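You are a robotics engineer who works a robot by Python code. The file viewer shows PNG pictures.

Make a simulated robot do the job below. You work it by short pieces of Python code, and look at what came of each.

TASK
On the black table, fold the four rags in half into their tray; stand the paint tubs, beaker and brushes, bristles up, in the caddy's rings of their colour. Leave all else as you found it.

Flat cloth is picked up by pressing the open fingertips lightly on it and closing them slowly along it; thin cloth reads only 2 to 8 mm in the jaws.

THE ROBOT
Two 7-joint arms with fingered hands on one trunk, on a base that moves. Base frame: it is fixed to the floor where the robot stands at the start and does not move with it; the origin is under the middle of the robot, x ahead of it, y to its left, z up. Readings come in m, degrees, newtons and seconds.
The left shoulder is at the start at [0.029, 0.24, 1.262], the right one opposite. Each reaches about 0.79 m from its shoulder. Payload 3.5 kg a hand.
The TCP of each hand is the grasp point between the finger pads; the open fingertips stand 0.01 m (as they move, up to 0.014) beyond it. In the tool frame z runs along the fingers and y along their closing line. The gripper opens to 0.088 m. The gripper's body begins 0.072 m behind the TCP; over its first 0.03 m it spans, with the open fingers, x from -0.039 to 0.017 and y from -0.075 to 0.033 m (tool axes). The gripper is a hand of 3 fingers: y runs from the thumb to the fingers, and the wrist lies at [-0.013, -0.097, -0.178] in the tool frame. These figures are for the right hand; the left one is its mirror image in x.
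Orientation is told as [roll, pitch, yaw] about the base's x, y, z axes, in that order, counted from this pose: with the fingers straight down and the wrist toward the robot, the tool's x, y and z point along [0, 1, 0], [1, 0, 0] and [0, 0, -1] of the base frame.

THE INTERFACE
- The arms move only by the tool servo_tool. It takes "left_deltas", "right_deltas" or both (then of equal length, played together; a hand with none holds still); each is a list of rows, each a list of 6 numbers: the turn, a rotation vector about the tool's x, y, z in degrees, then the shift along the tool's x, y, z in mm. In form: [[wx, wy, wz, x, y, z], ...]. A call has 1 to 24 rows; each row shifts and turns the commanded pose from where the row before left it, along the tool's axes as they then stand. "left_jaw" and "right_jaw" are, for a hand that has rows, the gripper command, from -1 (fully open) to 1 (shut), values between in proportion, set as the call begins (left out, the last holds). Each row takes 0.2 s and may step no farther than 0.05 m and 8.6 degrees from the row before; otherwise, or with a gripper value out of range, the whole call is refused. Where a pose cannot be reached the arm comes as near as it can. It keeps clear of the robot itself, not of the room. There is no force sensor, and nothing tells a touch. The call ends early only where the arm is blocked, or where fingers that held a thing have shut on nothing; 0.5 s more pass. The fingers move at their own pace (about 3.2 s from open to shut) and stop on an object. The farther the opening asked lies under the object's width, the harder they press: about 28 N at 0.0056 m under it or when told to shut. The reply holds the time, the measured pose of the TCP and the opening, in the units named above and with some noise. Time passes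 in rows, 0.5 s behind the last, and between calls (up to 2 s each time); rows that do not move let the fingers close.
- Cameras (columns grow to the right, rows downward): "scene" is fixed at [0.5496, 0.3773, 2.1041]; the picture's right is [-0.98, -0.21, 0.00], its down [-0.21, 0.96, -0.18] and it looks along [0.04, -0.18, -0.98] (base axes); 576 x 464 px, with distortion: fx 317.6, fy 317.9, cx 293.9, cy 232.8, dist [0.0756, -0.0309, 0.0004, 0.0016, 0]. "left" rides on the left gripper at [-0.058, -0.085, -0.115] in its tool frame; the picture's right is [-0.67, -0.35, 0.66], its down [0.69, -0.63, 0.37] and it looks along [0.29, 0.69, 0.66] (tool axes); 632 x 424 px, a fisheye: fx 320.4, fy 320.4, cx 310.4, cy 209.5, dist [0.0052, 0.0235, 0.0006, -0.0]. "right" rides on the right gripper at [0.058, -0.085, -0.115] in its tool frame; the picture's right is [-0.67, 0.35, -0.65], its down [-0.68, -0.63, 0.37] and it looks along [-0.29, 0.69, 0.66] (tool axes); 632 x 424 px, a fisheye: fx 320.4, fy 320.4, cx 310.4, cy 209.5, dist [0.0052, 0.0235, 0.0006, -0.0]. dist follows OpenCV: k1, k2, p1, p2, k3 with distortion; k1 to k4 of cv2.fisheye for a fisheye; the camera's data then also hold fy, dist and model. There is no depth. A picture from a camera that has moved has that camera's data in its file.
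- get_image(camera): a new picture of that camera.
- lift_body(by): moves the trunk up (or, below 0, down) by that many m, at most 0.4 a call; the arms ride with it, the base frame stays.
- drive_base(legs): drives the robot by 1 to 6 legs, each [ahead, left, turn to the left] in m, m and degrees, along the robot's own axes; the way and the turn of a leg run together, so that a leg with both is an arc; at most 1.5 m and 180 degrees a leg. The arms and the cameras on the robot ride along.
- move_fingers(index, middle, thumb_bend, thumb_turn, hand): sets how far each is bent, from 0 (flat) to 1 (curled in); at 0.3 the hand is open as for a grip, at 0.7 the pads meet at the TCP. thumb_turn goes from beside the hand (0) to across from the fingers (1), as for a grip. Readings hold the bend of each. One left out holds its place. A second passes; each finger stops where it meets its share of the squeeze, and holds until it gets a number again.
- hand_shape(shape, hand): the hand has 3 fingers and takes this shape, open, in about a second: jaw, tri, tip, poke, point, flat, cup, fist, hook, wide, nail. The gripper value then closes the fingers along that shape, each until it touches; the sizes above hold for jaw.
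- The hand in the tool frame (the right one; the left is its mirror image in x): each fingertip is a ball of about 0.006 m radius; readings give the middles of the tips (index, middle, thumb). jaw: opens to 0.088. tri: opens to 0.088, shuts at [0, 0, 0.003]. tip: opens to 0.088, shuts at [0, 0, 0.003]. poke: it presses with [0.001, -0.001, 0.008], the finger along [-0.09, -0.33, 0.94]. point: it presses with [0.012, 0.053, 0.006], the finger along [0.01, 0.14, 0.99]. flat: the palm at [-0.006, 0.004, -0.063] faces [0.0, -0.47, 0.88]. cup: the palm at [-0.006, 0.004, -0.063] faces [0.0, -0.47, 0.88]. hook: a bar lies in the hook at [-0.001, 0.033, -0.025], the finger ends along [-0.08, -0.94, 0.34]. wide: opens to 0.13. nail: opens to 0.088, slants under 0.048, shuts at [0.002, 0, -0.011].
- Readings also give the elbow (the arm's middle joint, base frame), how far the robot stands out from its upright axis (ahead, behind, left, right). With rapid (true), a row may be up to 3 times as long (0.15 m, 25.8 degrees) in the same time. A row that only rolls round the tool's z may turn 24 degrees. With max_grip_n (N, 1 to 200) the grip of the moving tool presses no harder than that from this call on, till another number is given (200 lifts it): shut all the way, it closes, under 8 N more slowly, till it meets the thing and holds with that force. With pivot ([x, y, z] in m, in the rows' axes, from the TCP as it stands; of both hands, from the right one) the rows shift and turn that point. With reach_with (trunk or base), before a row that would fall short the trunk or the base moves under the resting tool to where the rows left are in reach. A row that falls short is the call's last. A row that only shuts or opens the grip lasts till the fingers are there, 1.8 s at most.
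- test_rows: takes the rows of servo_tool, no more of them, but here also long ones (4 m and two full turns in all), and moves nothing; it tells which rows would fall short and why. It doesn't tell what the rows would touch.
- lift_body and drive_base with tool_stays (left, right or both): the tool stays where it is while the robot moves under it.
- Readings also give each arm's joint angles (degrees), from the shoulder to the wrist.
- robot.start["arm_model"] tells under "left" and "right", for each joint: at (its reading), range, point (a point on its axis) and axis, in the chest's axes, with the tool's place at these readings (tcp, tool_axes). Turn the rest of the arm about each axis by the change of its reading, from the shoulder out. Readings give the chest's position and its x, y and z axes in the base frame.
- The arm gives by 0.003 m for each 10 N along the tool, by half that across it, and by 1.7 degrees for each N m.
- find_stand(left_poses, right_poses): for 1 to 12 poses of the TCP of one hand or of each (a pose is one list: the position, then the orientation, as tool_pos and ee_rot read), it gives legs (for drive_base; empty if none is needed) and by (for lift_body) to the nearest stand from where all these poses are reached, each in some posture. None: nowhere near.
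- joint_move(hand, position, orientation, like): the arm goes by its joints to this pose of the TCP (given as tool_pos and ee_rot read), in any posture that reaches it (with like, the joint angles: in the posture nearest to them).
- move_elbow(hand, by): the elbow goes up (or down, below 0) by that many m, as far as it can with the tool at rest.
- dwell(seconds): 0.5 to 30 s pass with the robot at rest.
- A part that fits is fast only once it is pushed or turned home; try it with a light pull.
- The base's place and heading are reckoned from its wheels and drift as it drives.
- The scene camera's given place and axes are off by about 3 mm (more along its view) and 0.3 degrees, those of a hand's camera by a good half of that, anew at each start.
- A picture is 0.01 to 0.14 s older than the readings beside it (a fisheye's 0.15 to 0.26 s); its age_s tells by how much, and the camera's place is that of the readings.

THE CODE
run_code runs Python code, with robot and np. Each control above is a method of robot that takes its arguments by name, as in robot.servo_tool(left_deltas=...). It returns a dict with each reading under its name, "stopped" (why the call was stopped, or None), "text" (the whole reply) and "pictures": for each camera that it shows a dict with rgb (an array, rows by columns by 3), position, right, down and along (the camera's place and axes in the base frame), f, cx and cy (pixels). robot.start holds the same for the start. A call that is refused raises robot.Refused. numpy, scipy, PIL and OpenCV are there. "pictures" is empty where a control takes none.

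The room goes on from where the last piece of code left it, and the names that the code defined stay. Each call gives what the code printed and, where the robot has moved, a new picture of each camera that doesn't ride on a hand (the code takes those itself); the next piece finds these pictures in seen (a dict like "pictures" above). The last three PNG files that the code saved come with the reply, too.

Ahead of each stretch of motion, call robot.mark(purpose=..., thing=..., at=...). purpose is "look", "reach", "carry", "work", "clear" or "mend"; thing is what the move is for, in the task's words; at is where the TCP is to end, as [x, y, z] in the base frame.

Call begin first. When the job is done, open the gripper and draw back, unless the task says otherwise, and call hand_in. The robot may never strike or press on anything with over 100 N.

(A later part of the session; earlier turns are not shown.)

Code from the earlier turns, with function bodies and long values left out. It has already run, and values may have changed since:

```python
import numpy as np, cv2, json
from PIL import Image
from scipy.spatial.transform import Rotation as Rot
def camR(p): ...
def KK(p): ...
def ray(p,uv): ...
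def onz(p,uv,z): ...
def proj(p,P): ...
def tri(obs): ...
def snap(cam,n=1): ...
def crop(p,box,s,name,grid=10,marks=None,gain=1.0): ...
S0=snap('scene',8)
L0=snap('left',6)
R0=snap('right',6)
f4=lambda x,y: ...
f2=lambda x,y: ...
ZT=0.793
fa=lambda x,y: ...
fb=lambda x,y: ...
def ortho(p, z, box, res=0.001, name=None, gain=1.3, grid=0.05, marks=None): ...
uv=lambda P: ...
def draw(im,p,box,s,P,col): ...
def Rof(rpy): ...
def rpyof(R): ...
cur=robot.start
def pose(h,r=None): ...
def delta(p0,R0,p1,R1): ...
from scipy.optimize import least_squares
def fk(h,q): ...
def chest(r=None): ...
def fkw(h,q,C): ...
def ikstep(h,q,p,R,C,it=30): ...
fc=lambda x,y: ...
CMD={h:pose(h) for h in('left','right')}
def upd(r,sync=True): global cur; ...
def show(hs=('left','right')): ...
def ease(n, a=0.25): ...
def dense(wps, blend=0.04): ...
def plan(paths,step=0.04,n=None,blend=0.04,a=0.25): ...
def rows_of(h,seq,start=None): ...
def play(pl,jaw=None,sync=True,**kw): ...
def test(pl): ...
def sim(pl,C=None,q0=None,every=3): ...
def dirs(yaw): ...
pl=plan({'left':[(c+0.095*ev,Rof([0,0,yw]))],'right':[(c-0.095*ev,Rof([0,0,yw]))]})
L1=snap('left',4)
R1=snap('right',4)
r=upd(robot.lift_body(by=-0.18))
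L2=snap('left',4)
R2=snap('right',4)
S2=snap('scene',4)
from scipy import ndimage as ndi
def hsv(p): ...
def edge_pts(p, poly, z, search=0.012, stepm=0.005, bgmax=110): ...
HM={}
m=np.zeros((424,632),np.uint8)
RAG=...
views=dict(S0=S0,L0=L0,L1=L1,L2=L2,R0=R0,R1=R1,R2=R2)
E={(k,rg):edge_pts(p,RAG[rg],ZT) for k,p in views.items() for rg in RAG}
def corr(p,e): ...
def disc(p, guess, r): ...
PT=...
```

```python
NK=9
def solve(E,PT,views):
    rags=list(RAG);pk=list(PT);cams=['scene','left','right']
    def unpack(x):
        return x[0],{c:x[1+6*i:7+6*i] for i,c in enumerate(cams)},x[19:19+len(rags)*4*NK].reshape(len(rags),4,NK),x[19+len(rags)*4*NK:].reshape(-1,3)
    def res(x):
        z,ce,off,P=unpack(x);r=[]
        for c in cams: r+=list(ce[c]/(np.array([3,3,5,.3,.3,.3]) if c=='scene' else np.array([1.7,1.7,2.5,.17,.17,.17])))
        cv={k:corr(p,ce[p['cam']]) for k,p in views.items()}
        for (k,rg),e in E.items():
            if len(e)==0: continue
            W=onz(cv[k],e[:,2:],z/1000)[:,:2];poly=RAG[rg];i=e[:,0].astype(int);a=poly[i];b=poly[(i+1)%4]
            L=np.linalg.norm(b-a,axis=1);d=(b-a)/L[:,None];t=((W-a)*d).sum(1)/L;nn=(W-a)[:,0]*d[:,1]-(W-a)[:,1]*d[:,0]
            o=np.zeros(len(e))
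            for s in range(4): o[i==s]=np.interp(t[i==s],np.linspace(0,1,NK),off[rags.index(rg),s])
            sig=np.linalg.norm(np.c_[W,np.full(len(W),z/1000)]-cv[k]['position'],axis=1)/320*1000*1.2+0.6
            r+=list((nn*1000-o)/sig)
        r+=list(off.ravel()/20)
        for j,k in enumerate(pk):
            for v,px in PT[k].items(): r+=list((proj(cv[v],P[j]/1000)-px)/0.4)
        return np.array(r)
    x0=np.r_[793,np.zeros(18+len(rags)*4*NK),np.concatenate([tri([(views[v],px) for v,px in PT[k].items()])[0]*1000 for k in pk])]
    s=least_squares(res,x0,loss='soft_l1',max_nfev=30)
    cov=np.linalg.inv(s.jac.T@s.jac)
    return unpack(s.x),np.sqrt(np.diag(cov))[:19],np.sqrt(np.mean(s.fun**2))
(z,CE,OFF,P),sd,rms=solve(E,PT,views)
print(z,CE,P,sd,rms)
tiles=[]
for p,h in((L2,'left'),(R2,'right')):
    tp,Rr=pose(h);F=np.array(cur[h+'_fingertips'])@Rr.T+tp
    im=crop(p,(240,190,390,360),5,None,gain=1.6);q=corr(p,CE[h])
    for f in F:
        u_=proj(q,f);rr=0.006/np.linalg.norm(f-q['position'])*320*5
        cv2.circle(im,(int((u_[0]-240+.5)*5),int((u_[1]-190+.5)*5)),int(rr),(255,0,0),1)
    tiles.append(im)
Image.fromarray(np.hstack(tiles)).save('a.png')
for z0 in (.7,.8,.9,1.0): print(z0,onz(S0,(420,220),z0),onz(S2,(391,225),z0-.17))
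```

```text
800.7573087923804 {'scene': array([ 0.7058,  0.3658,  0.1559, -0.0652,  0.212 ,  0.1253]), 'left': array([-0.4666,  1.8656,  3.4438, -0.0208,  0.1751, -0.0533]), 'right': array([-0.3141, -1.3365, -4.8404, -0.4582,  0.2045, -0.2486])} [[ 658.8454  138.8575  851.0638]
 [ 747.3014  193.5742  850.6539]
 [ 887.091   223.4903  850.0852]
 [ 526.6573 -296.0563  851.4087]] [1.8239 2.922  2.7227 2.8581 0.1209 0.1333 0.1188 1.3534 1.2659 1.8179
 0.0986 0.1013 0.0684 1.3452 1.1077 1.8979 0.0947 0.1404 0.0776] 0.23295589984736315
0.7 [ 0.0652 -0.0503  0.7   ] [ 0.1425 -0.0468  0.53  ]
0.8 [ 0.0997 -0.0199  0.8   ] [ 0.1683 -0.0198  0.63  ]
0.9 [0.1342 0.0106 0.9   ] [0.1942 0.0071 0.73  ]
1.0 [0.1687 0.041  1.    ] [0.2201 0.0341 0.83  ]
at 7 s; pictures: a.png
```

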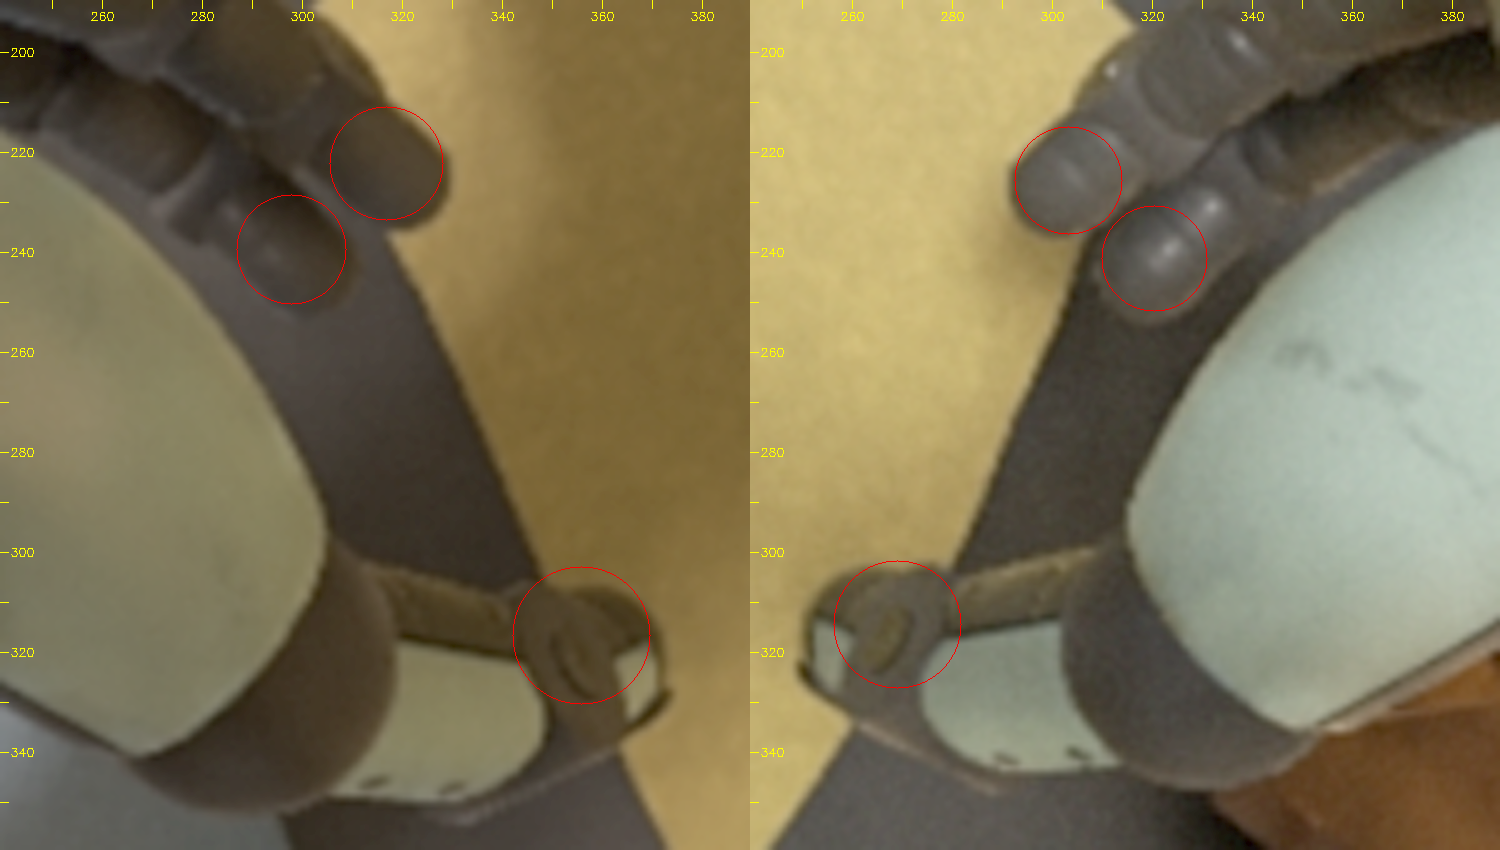

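```python
ZC=0.8008
for k in list(views): views[k+'c']=corr(views[k],CE[views[k]['cam']])
S0c=views['S0c']
_snap=snap
def snap(cam,n=3):
    q=_snap(cam,n);q['cam']=cam;return corr(q,CE[cam])
def rag_outline(p,poly,z=ZC):
    e=edge_pts(p,poly,z);W=onz(p,e[:,2:],z)[:,:2];return e[:,0].astype(int),e[:,1],W
def rag_fit(p,poly):
    i,t,W=rag_outline(p,poly)
    # sides: 0 right,1 near,2 left,3 far
    out={}
    for s in range(4):
        w=W[i==s]; 
        if len(w)<10: continue
        d=np.linalg.svd(w-w.mean(0))[2][0];out[s]=(w.mean(0),np.degrees(np.arctan(d[1]/d[0])) if s%2==0 else np.degrees(np.arctan(-d[0]/d[1])),len(w))
    return out
for rg in RAG: print(rg,rag_fit(S0c,RAG[rg]))
print(OFF[0].round(1))
L1c,R1c,L2c,R2c=[views[k+'c'] for k in('L1','R1','L2','R2')]
print('NL',tri([(S0c,fa(377,756)),(L1c,f2(702,293)),(R1c,f2(417,164)),(L2c,f2(528,148))]))
print('FL',tri([(S0c,fa(57,712)),(L1c,f2(632,170)),(R1c,f2(555,121)),(L2c,f2(501,59))]))
print('NR',tri([(S0c,fa(441,309)),(L1c,f2(1020,27))]))
print(onz(S0c,[fa(138,268),fa(441,309),fa(377,756),fa(57,712)],0.835))
crop(L1c,(300,0,530,170),6,'a.png',gain=1.2);crop(R1c,(180,40,390,240),6,'b.png',gain=1.2)
ortho(S0c,0.835,(0.75,1.08,-0.28,0.16),0.0005,'c.png',grid=0.02)
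```

```text
yellow {0: (array([ 0.554, -0.165]), np.float64(12.079480983936413), 51), 1: (array([ 0.4026, -0.0728]), np.float64(12.756237194630135), 50), 2: (array([0.4954, 0.0788]), np.float64(11.999888178714112), 50), 3: (array([ 0.6469, -0.0173]), np.float64(12.580347866717712), 50)}
blue {0: (array([0.4941, 0.1397]), np.float64(15.923463052920962), 37), 1: (array([0.3068, 0.2555]), np.float64(15.570869853223423), 34), 2: (array([0.4012, 0.3741]), np.float64(14.88418600505266), 50), 3: (array([0.5579, 0.2883]), np.float64(15.689756577094837), 50)}
white {0: (array([0.3768, 0.4299]), np.float64(10.921997920702983), 51), 1: (array([0.2279, 0.528 ]), np.float64(11.882987816264068), 50), 2: (array([0.3226, 0.6744]), np.float64(10.986403494068417), 50), 3: (array([0.4735, 0.5795]), np.float64(11.908913098924597), 50)}
[[ 5.   5.   1.4 -1.3 -1.6  1.6  5.7  6.9  6.2]
 [-3.3  0.1  2.4  2.9  2.   3.   4.5  2.8 -2.7]
 [-3.1 -1.8 -1.5 -2.7 -1.4  1.2  2.6  0.5 -4. ]
 [ 3.9  4.6  3.3 -0.8 -2.6  1.6  6.3  8.3  7.4]]
NL (array([0.7831, 0.0899, 0.8359]), [0.0067797199469339636, 0.0019387928278693416, 0.0033742846875673186, 0.0023986261305657297])
FL (array([1.0013, 0.1081, 0.8293]), [0.0018634907577692926, 0.0033887700602186154, 0.0037999323482931003, 0.0018920601105867343])
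NR (array([ 0.8078, -0.2288,  0.8415]), [0.0002355327343979213, 0.0002355327343979573])
[[ 1.0259 -0.2159  0.835 ]
 [ 0.8091 -0.2321  0.835 ]
 [ 0.779   0.0953  0.835 ]
 [ 0.9992  0.1112  0.835 ]]
at 7 s; pictures: a.png, b.png, c.png
```

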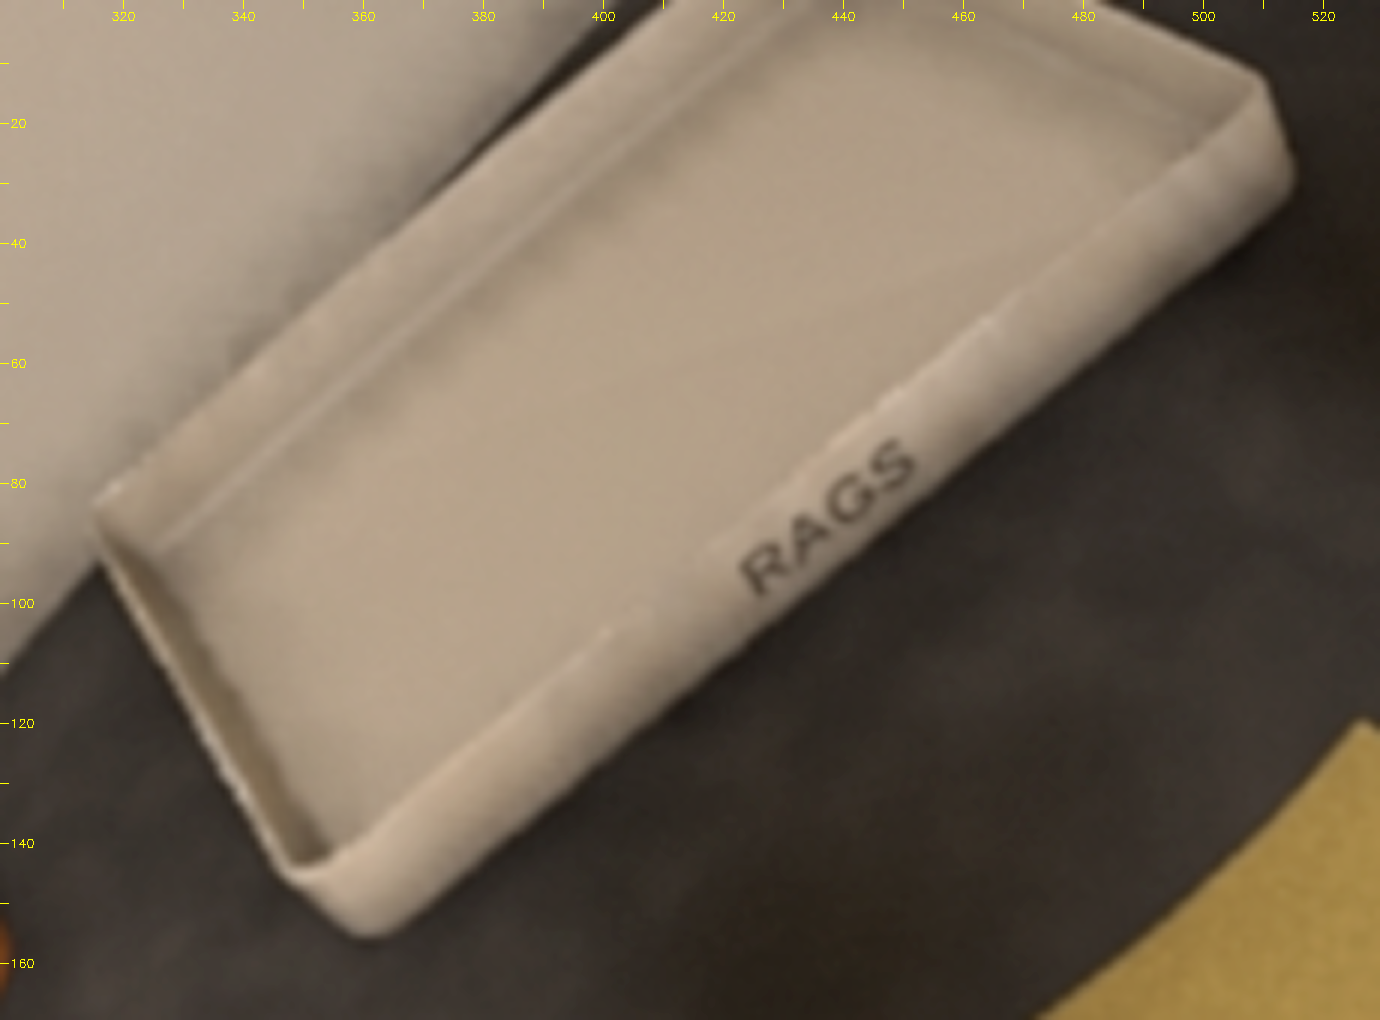

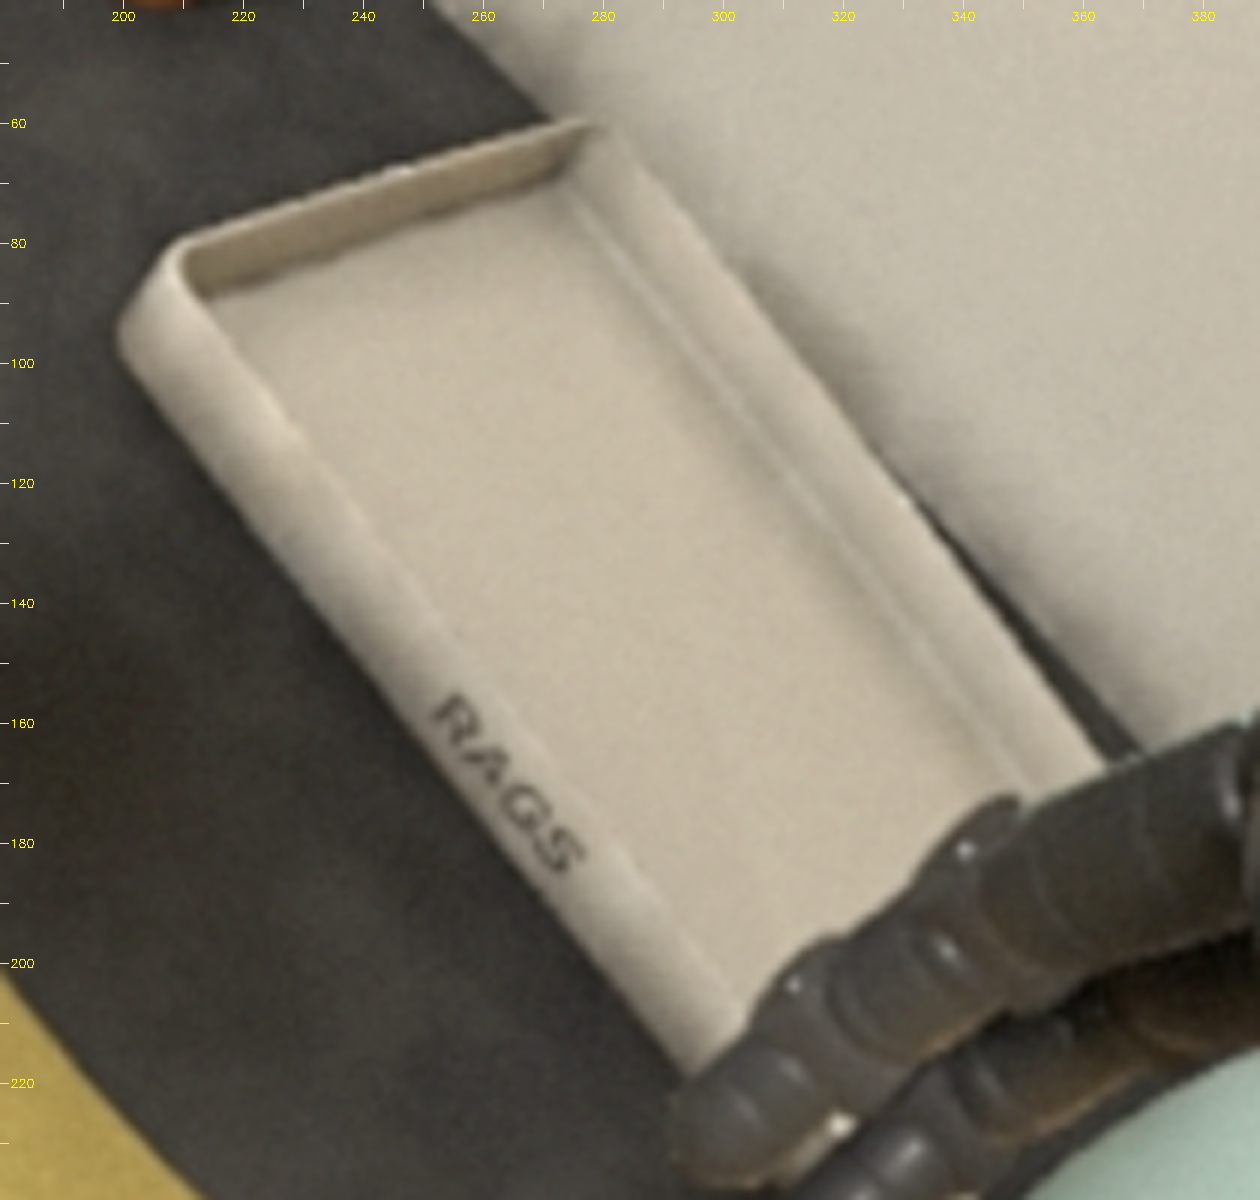

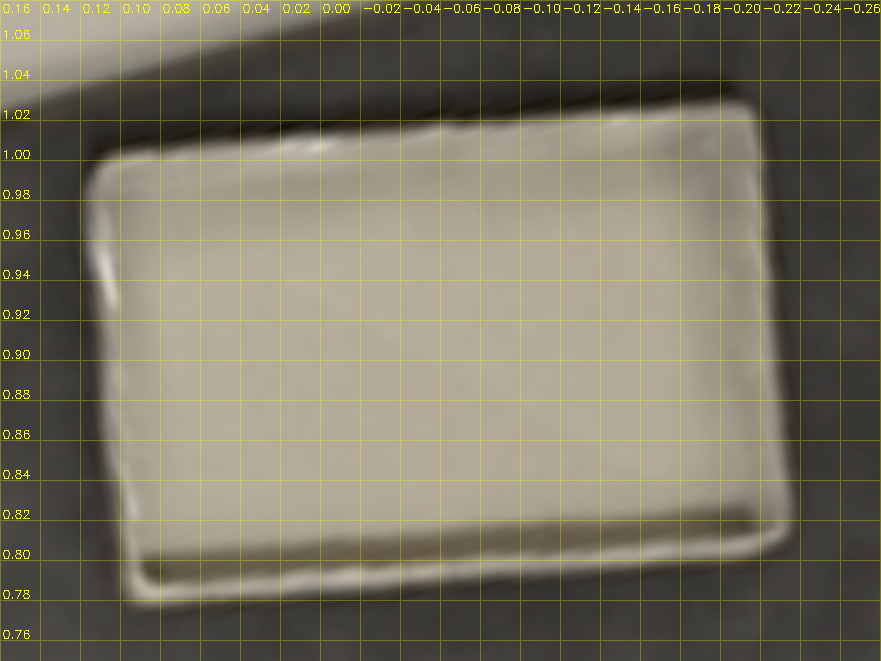

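```python
c=np.array([0.5247,-0.044,0.8085]);yw=12.8;eu,ev=dirs(yw)
def pair(c,yw,pit=0,hw=0.095):
    eu,ev=dirs(yw);R=Rof([0,pit,yw]);c=np.array(c,float)
    return {'left':(c+hw*ev,R),'right':(c-hw*ev,R)}
def plan2(lst,**kw): return plan({h:[w[h] for w in lst] for h in('left','right')},**kw)
def down_plan(tg,n=6):
    # eases out toward the touch
    F={h:dense([CMD[h],tg[h]])[0] for h in tg}
    return {h:[F[h](1-(1-(i+1)/n)**2.0) for i in range(n)] for h in tg}
r=play(down_plan(pair(c,yw)));show()
print(cur['left_fingertips'],cur['right_fingertips'],cur['left_bend'],cur['right_bend'])
L3=snap('left');R3=snap('right')
Image.fromarray(np.hstack([crop(L3,(200,140,460,400),3,None,gain=1.4),crop(R3,(170,140,430,400),3,None,gain=1.4)])).save('a.png')
```

```text
left meas-cmd mm [ 0.3471 -0.4392  1.9   ] deg [-0.3 -0.4 -0. ]
right meas-cmd mm [1.0529 0.6392 1.8   ] deg [ 0.  -0.1  0.1]
left [0.504, 0.0482, 0.8104] [-0.4, -0.3, 12.8] gap 0.044 elb [0.342, 0.309, 0.908] q [63.0, 28.8, -52.0, 113.2, 73.8, -138.6, 135.2]
right [0.5468, -0.136, 0.8103] [0.0, -0.1, 12.9] gap 0.0437 elb [0.301, -0.403, 0.92] q [53.8, 46.0, -39.0, 113.4, 65.6, -97.9, 77.2]
t 8.3 base [-0.0007, 0.0043, 0.2] chest [0.043, -0.0004, 1.0743] pitch 13.6 [-0.156, 0.298] [0.6, 0.23, 0.37, 0.48]
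[[-0.0054, 0.0276, 0.0031], [0.0091, 0.0283, 0.0029], [-0.0004, -0.0287, 0.0022]] [[0.0049, 0.0277, 0.0035], [-0.0086, 0.0278, 0.0027], [-0.0001, -0.0281, 0.0026]] [0.5, 0.51, 0.5, 1.0] [0.5, 0.5, 0.51, 1.0]
at 8 s; pictures: scene, a.png
```

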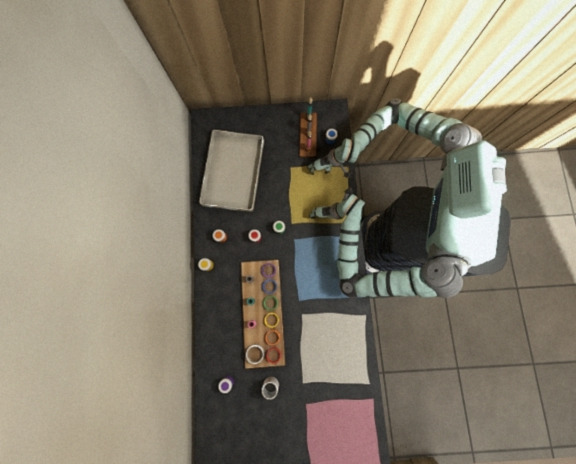

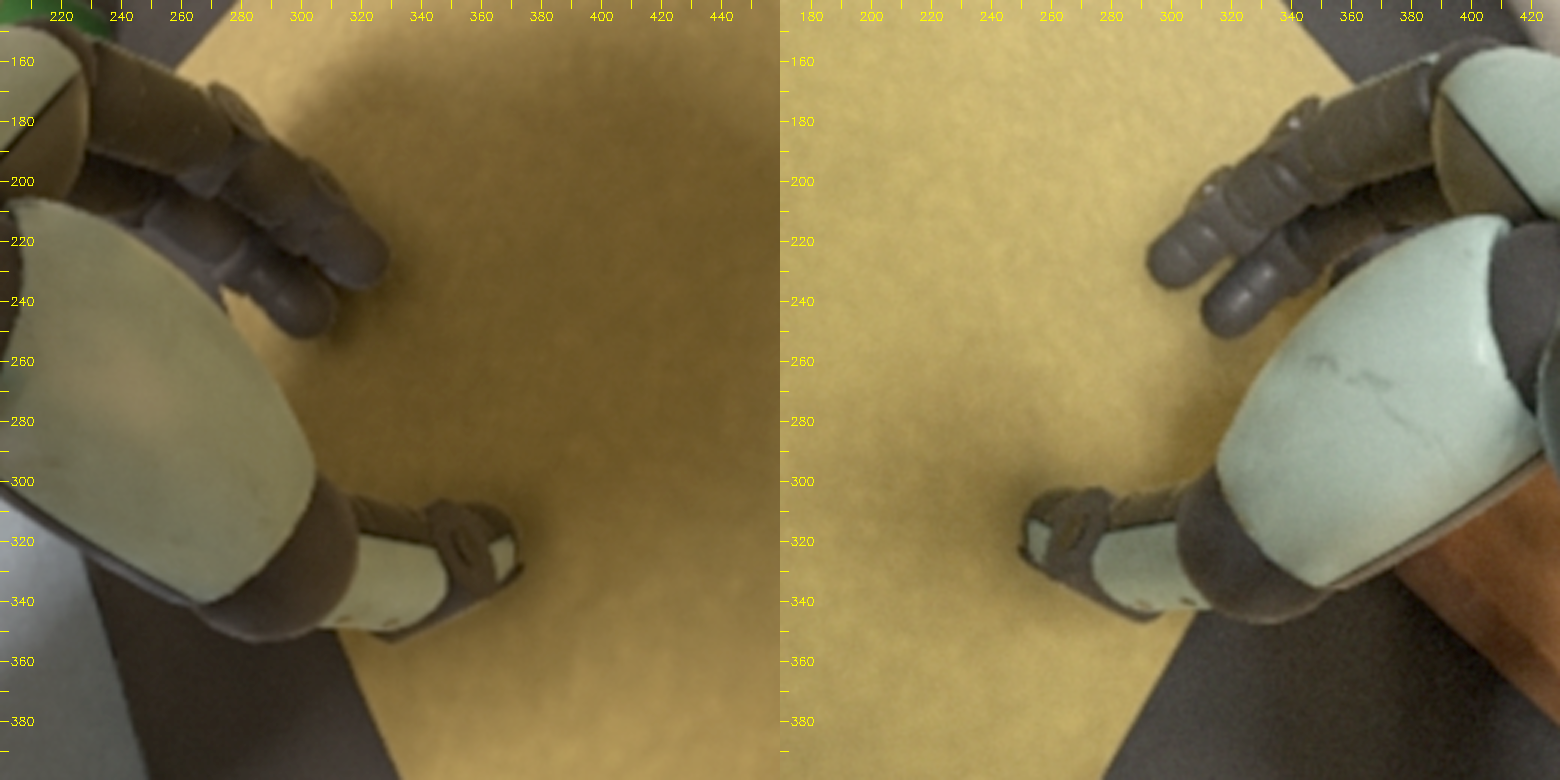

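```python
c[2]=0.8075
tg=pair(c,yw)
pl={h:[tg[h]]*2 for h in tg}
r=play(pl,jaw=1.0);show()
print(cur['left_fingertips'],cur['right_fingertips'],cur['left_bend'],cur['right_bend'])
def hands(name='a.png',s=2,gain=1.3):
    global LL,RR
    LL=snap('left');RR=snap('right')
    Image.fromarray(np.hstack([crop(LL,(160,0,632,424),s,None,gain=gain,grid=20),crop(RR,(0,0,472,424),s,None,gain=gain,grid=20)])).save(name)
hands()
```

```text
left meas-cmd mm [-0.0529 -0.8392  3.5   ] deg [-0.3 -0.5 -0. ]
right meas-cmd mm [0.5529 0.8392 3.    ] deg [-0.1 -0.1  0.1]
left [0.5036, 0.0478, 0.811] [-0.4, -0.4, 12.8] gap 0.0352 elb [0.343, 0.308, 0.908] q [63.2, 28.7, -52.0, 113.0, 73.8, -138.5, 135.0]
right [0.5463, -0.1358, 0.8105] [-0.1, -0.1, 12.9] gap 0.0371 elb [0.301, -0.403, 0.92] q [53.9, 45.9, -39.0, 113.1, 65.7, -98.0, 77.1]
t 9.2 base [-0.0007, 0.0043, 0.2] chest [0.0416, -0.0003, 1.0742] pitch 13.5 [-0.156, 0.298] [0.6, 0.23, 0.37, 0.48]
[[-0.0048, 0.0171, 0.0026], [0.0091, 0.0283, 0.0029], [0.0002, -0.0252, 0.0035]] [[0.0048, 0.0183, 0.0028], [-0.0086, 0.0278, 0.0027], [-0.0006, -0.0271, 0.0027]] [0.6, 0.5, 0.54, 1.0] [0.59, 0.5, 0.52, 1.0]
at 9 s; pictures: scene, a.png
```

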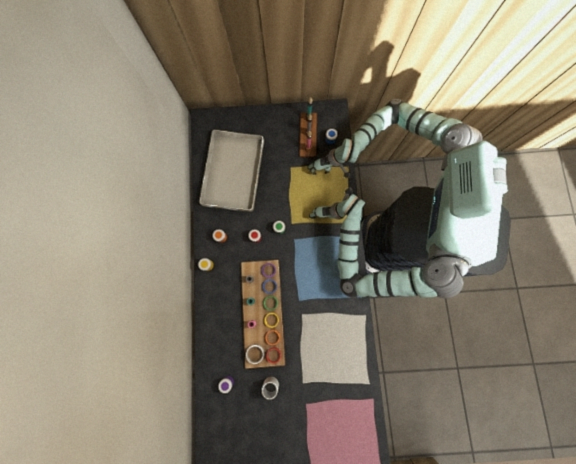

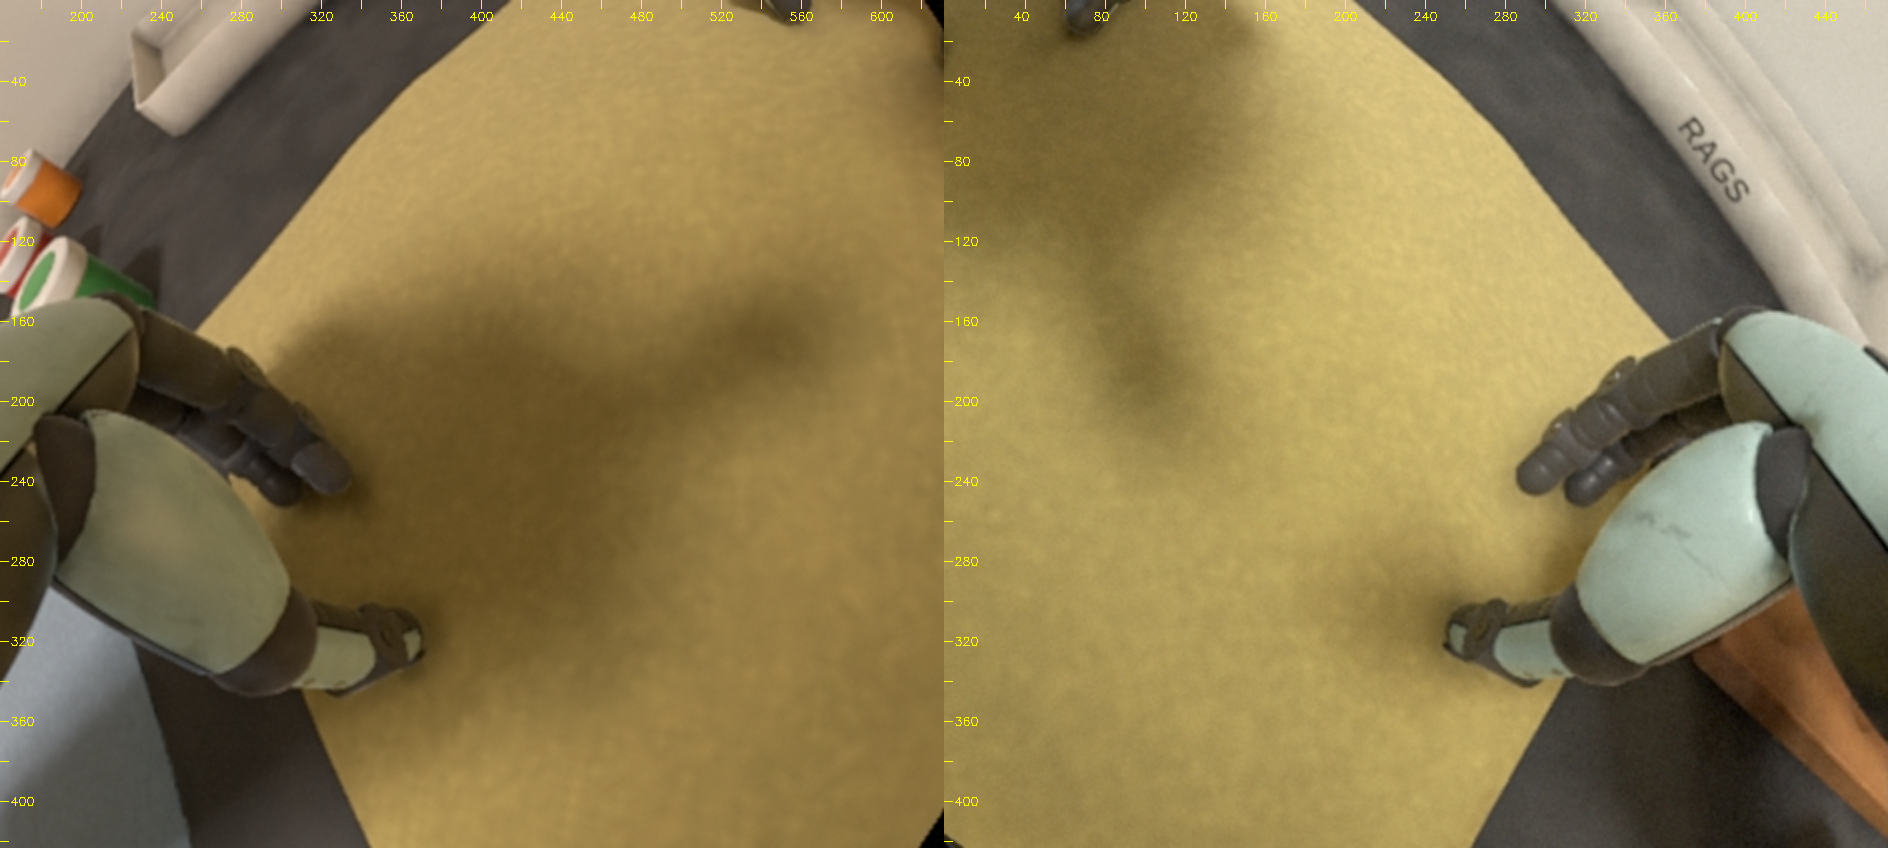

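```python
r=robot.get_image(camera='left');print(r['text'])
hands()
```

```text
taken
at 9 s; pictures: a.png
```

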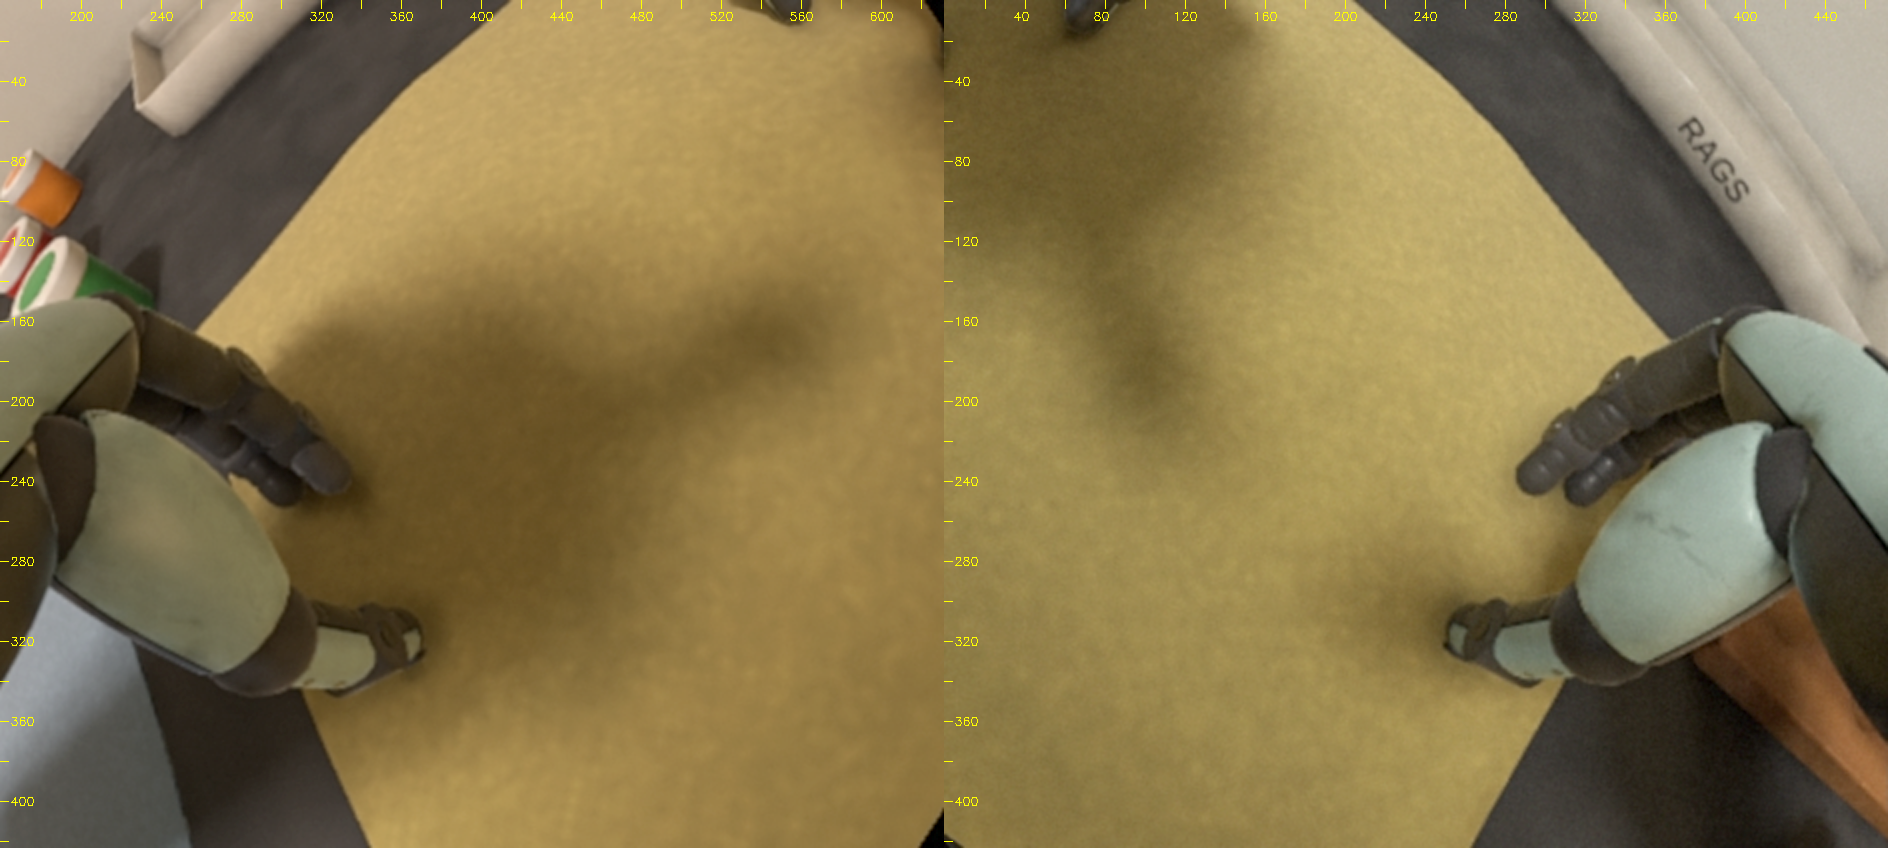

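```python
c[2]=0.809
tg=pair(c,yw)
pl={h:[tg[h]]*5 for h in tg}
r=play(pl,jaw=1.0);show()
print(cur['left_fingertips'],cur['right_fingertips'],cur['left_bend'],cur['right_bend'])
hands()
```

```text
left meas-cmd mm [-0.1529 -0.3392  0.5   ] deg [-0.4 -0.1  0.1]
right meas-cmd mm [0.9529 0.0392 1.5   ] deg [-0.1 -0.1  0.1]
left [0.5035, 0.0483, 0.8095] [-0.4, 0.0, 12.9] gap 0.0 elb [0.342, 0.309, 0.908] q [63.0, 28.8, -52.0, 113.2, 74.1, -138.7, 135.3]
right [0.5467, -0.1366, 0.8105] [-0.1, -0.1, 12.9] gap 0.0 elb [0.3, -0.404, 0.92] q [53.8, 46.1, -39.0, 113.5, 65.6, -98.1, 77.3]
t 10.9 base [-0.0008, 0.0043, 0.2] chest [0.0432, -0.0003, 1.0742] pitch 13.6 [-0.156, 0.298] [0.59, 0.23, 0.37, 0.48]
[[-0.0051, -0.0023, 0.002], [0.0081, 0.0093, 0.0021], [0.0043, -0.0015, 0.0007]] [[0.0049, 0.0011, 0.0032], [-0.009, 0.0076, 0.0031], [-0.0025, -0.0057, 0.0032]] [0.72, 0.68, 0.72, 1.0] [0.71, 0.68, 0.7, 1.0]
at 11 s; pictures: scene, a.png
```

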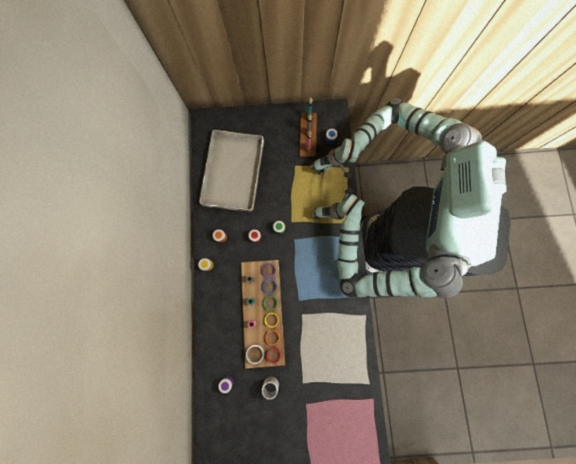

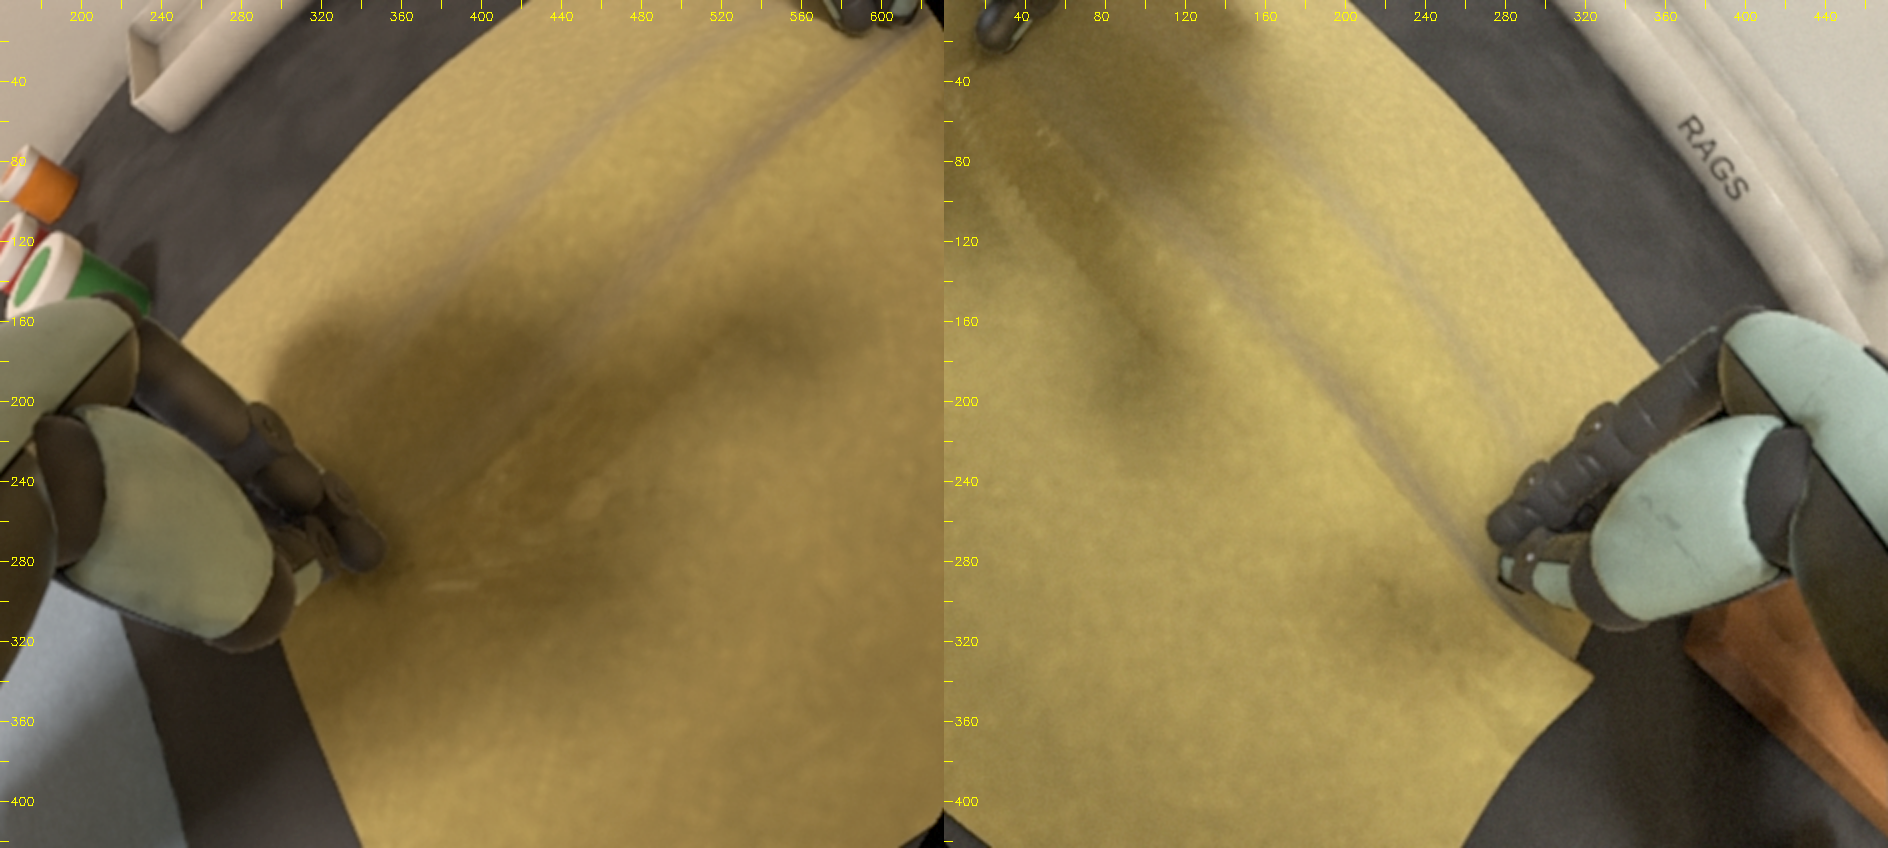

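```python
S4=snap('scene',6)
Image.fromarray(np.hstack([crop(LL,(250,180,470,400),4,None,gain=1.6,grid=20),crop(RR,(160,180,380,400),4,None,gain=1.4,grid=20)])).save('a.png')
a=ortho(S0c,ZC,(0.33,0.72,-0.24,0.15),0.0005,'b.png',grid=0.05);b=ortho(S4,ZC,(0.33,0.72,-0.24,0.15),0.0005,'b.png',grid=0.05)
Image.fromarray(np.hstack([a,b])).save('b.png')
a=ortho(LL,ZC,(0.33,0.72,-0.24,0.15),0.0005,'c.png',grid=0.05,gain=1.5);b=ortho(RR,ZC,(0.33,0.72,-0.24,0.15),0.0005,'c.png',grid=0.05)
Image.fromarray(np.hstack([a,b])).save('c.png')
```

```text
at 11 s; pictures: a.png, b.png, c.png
```

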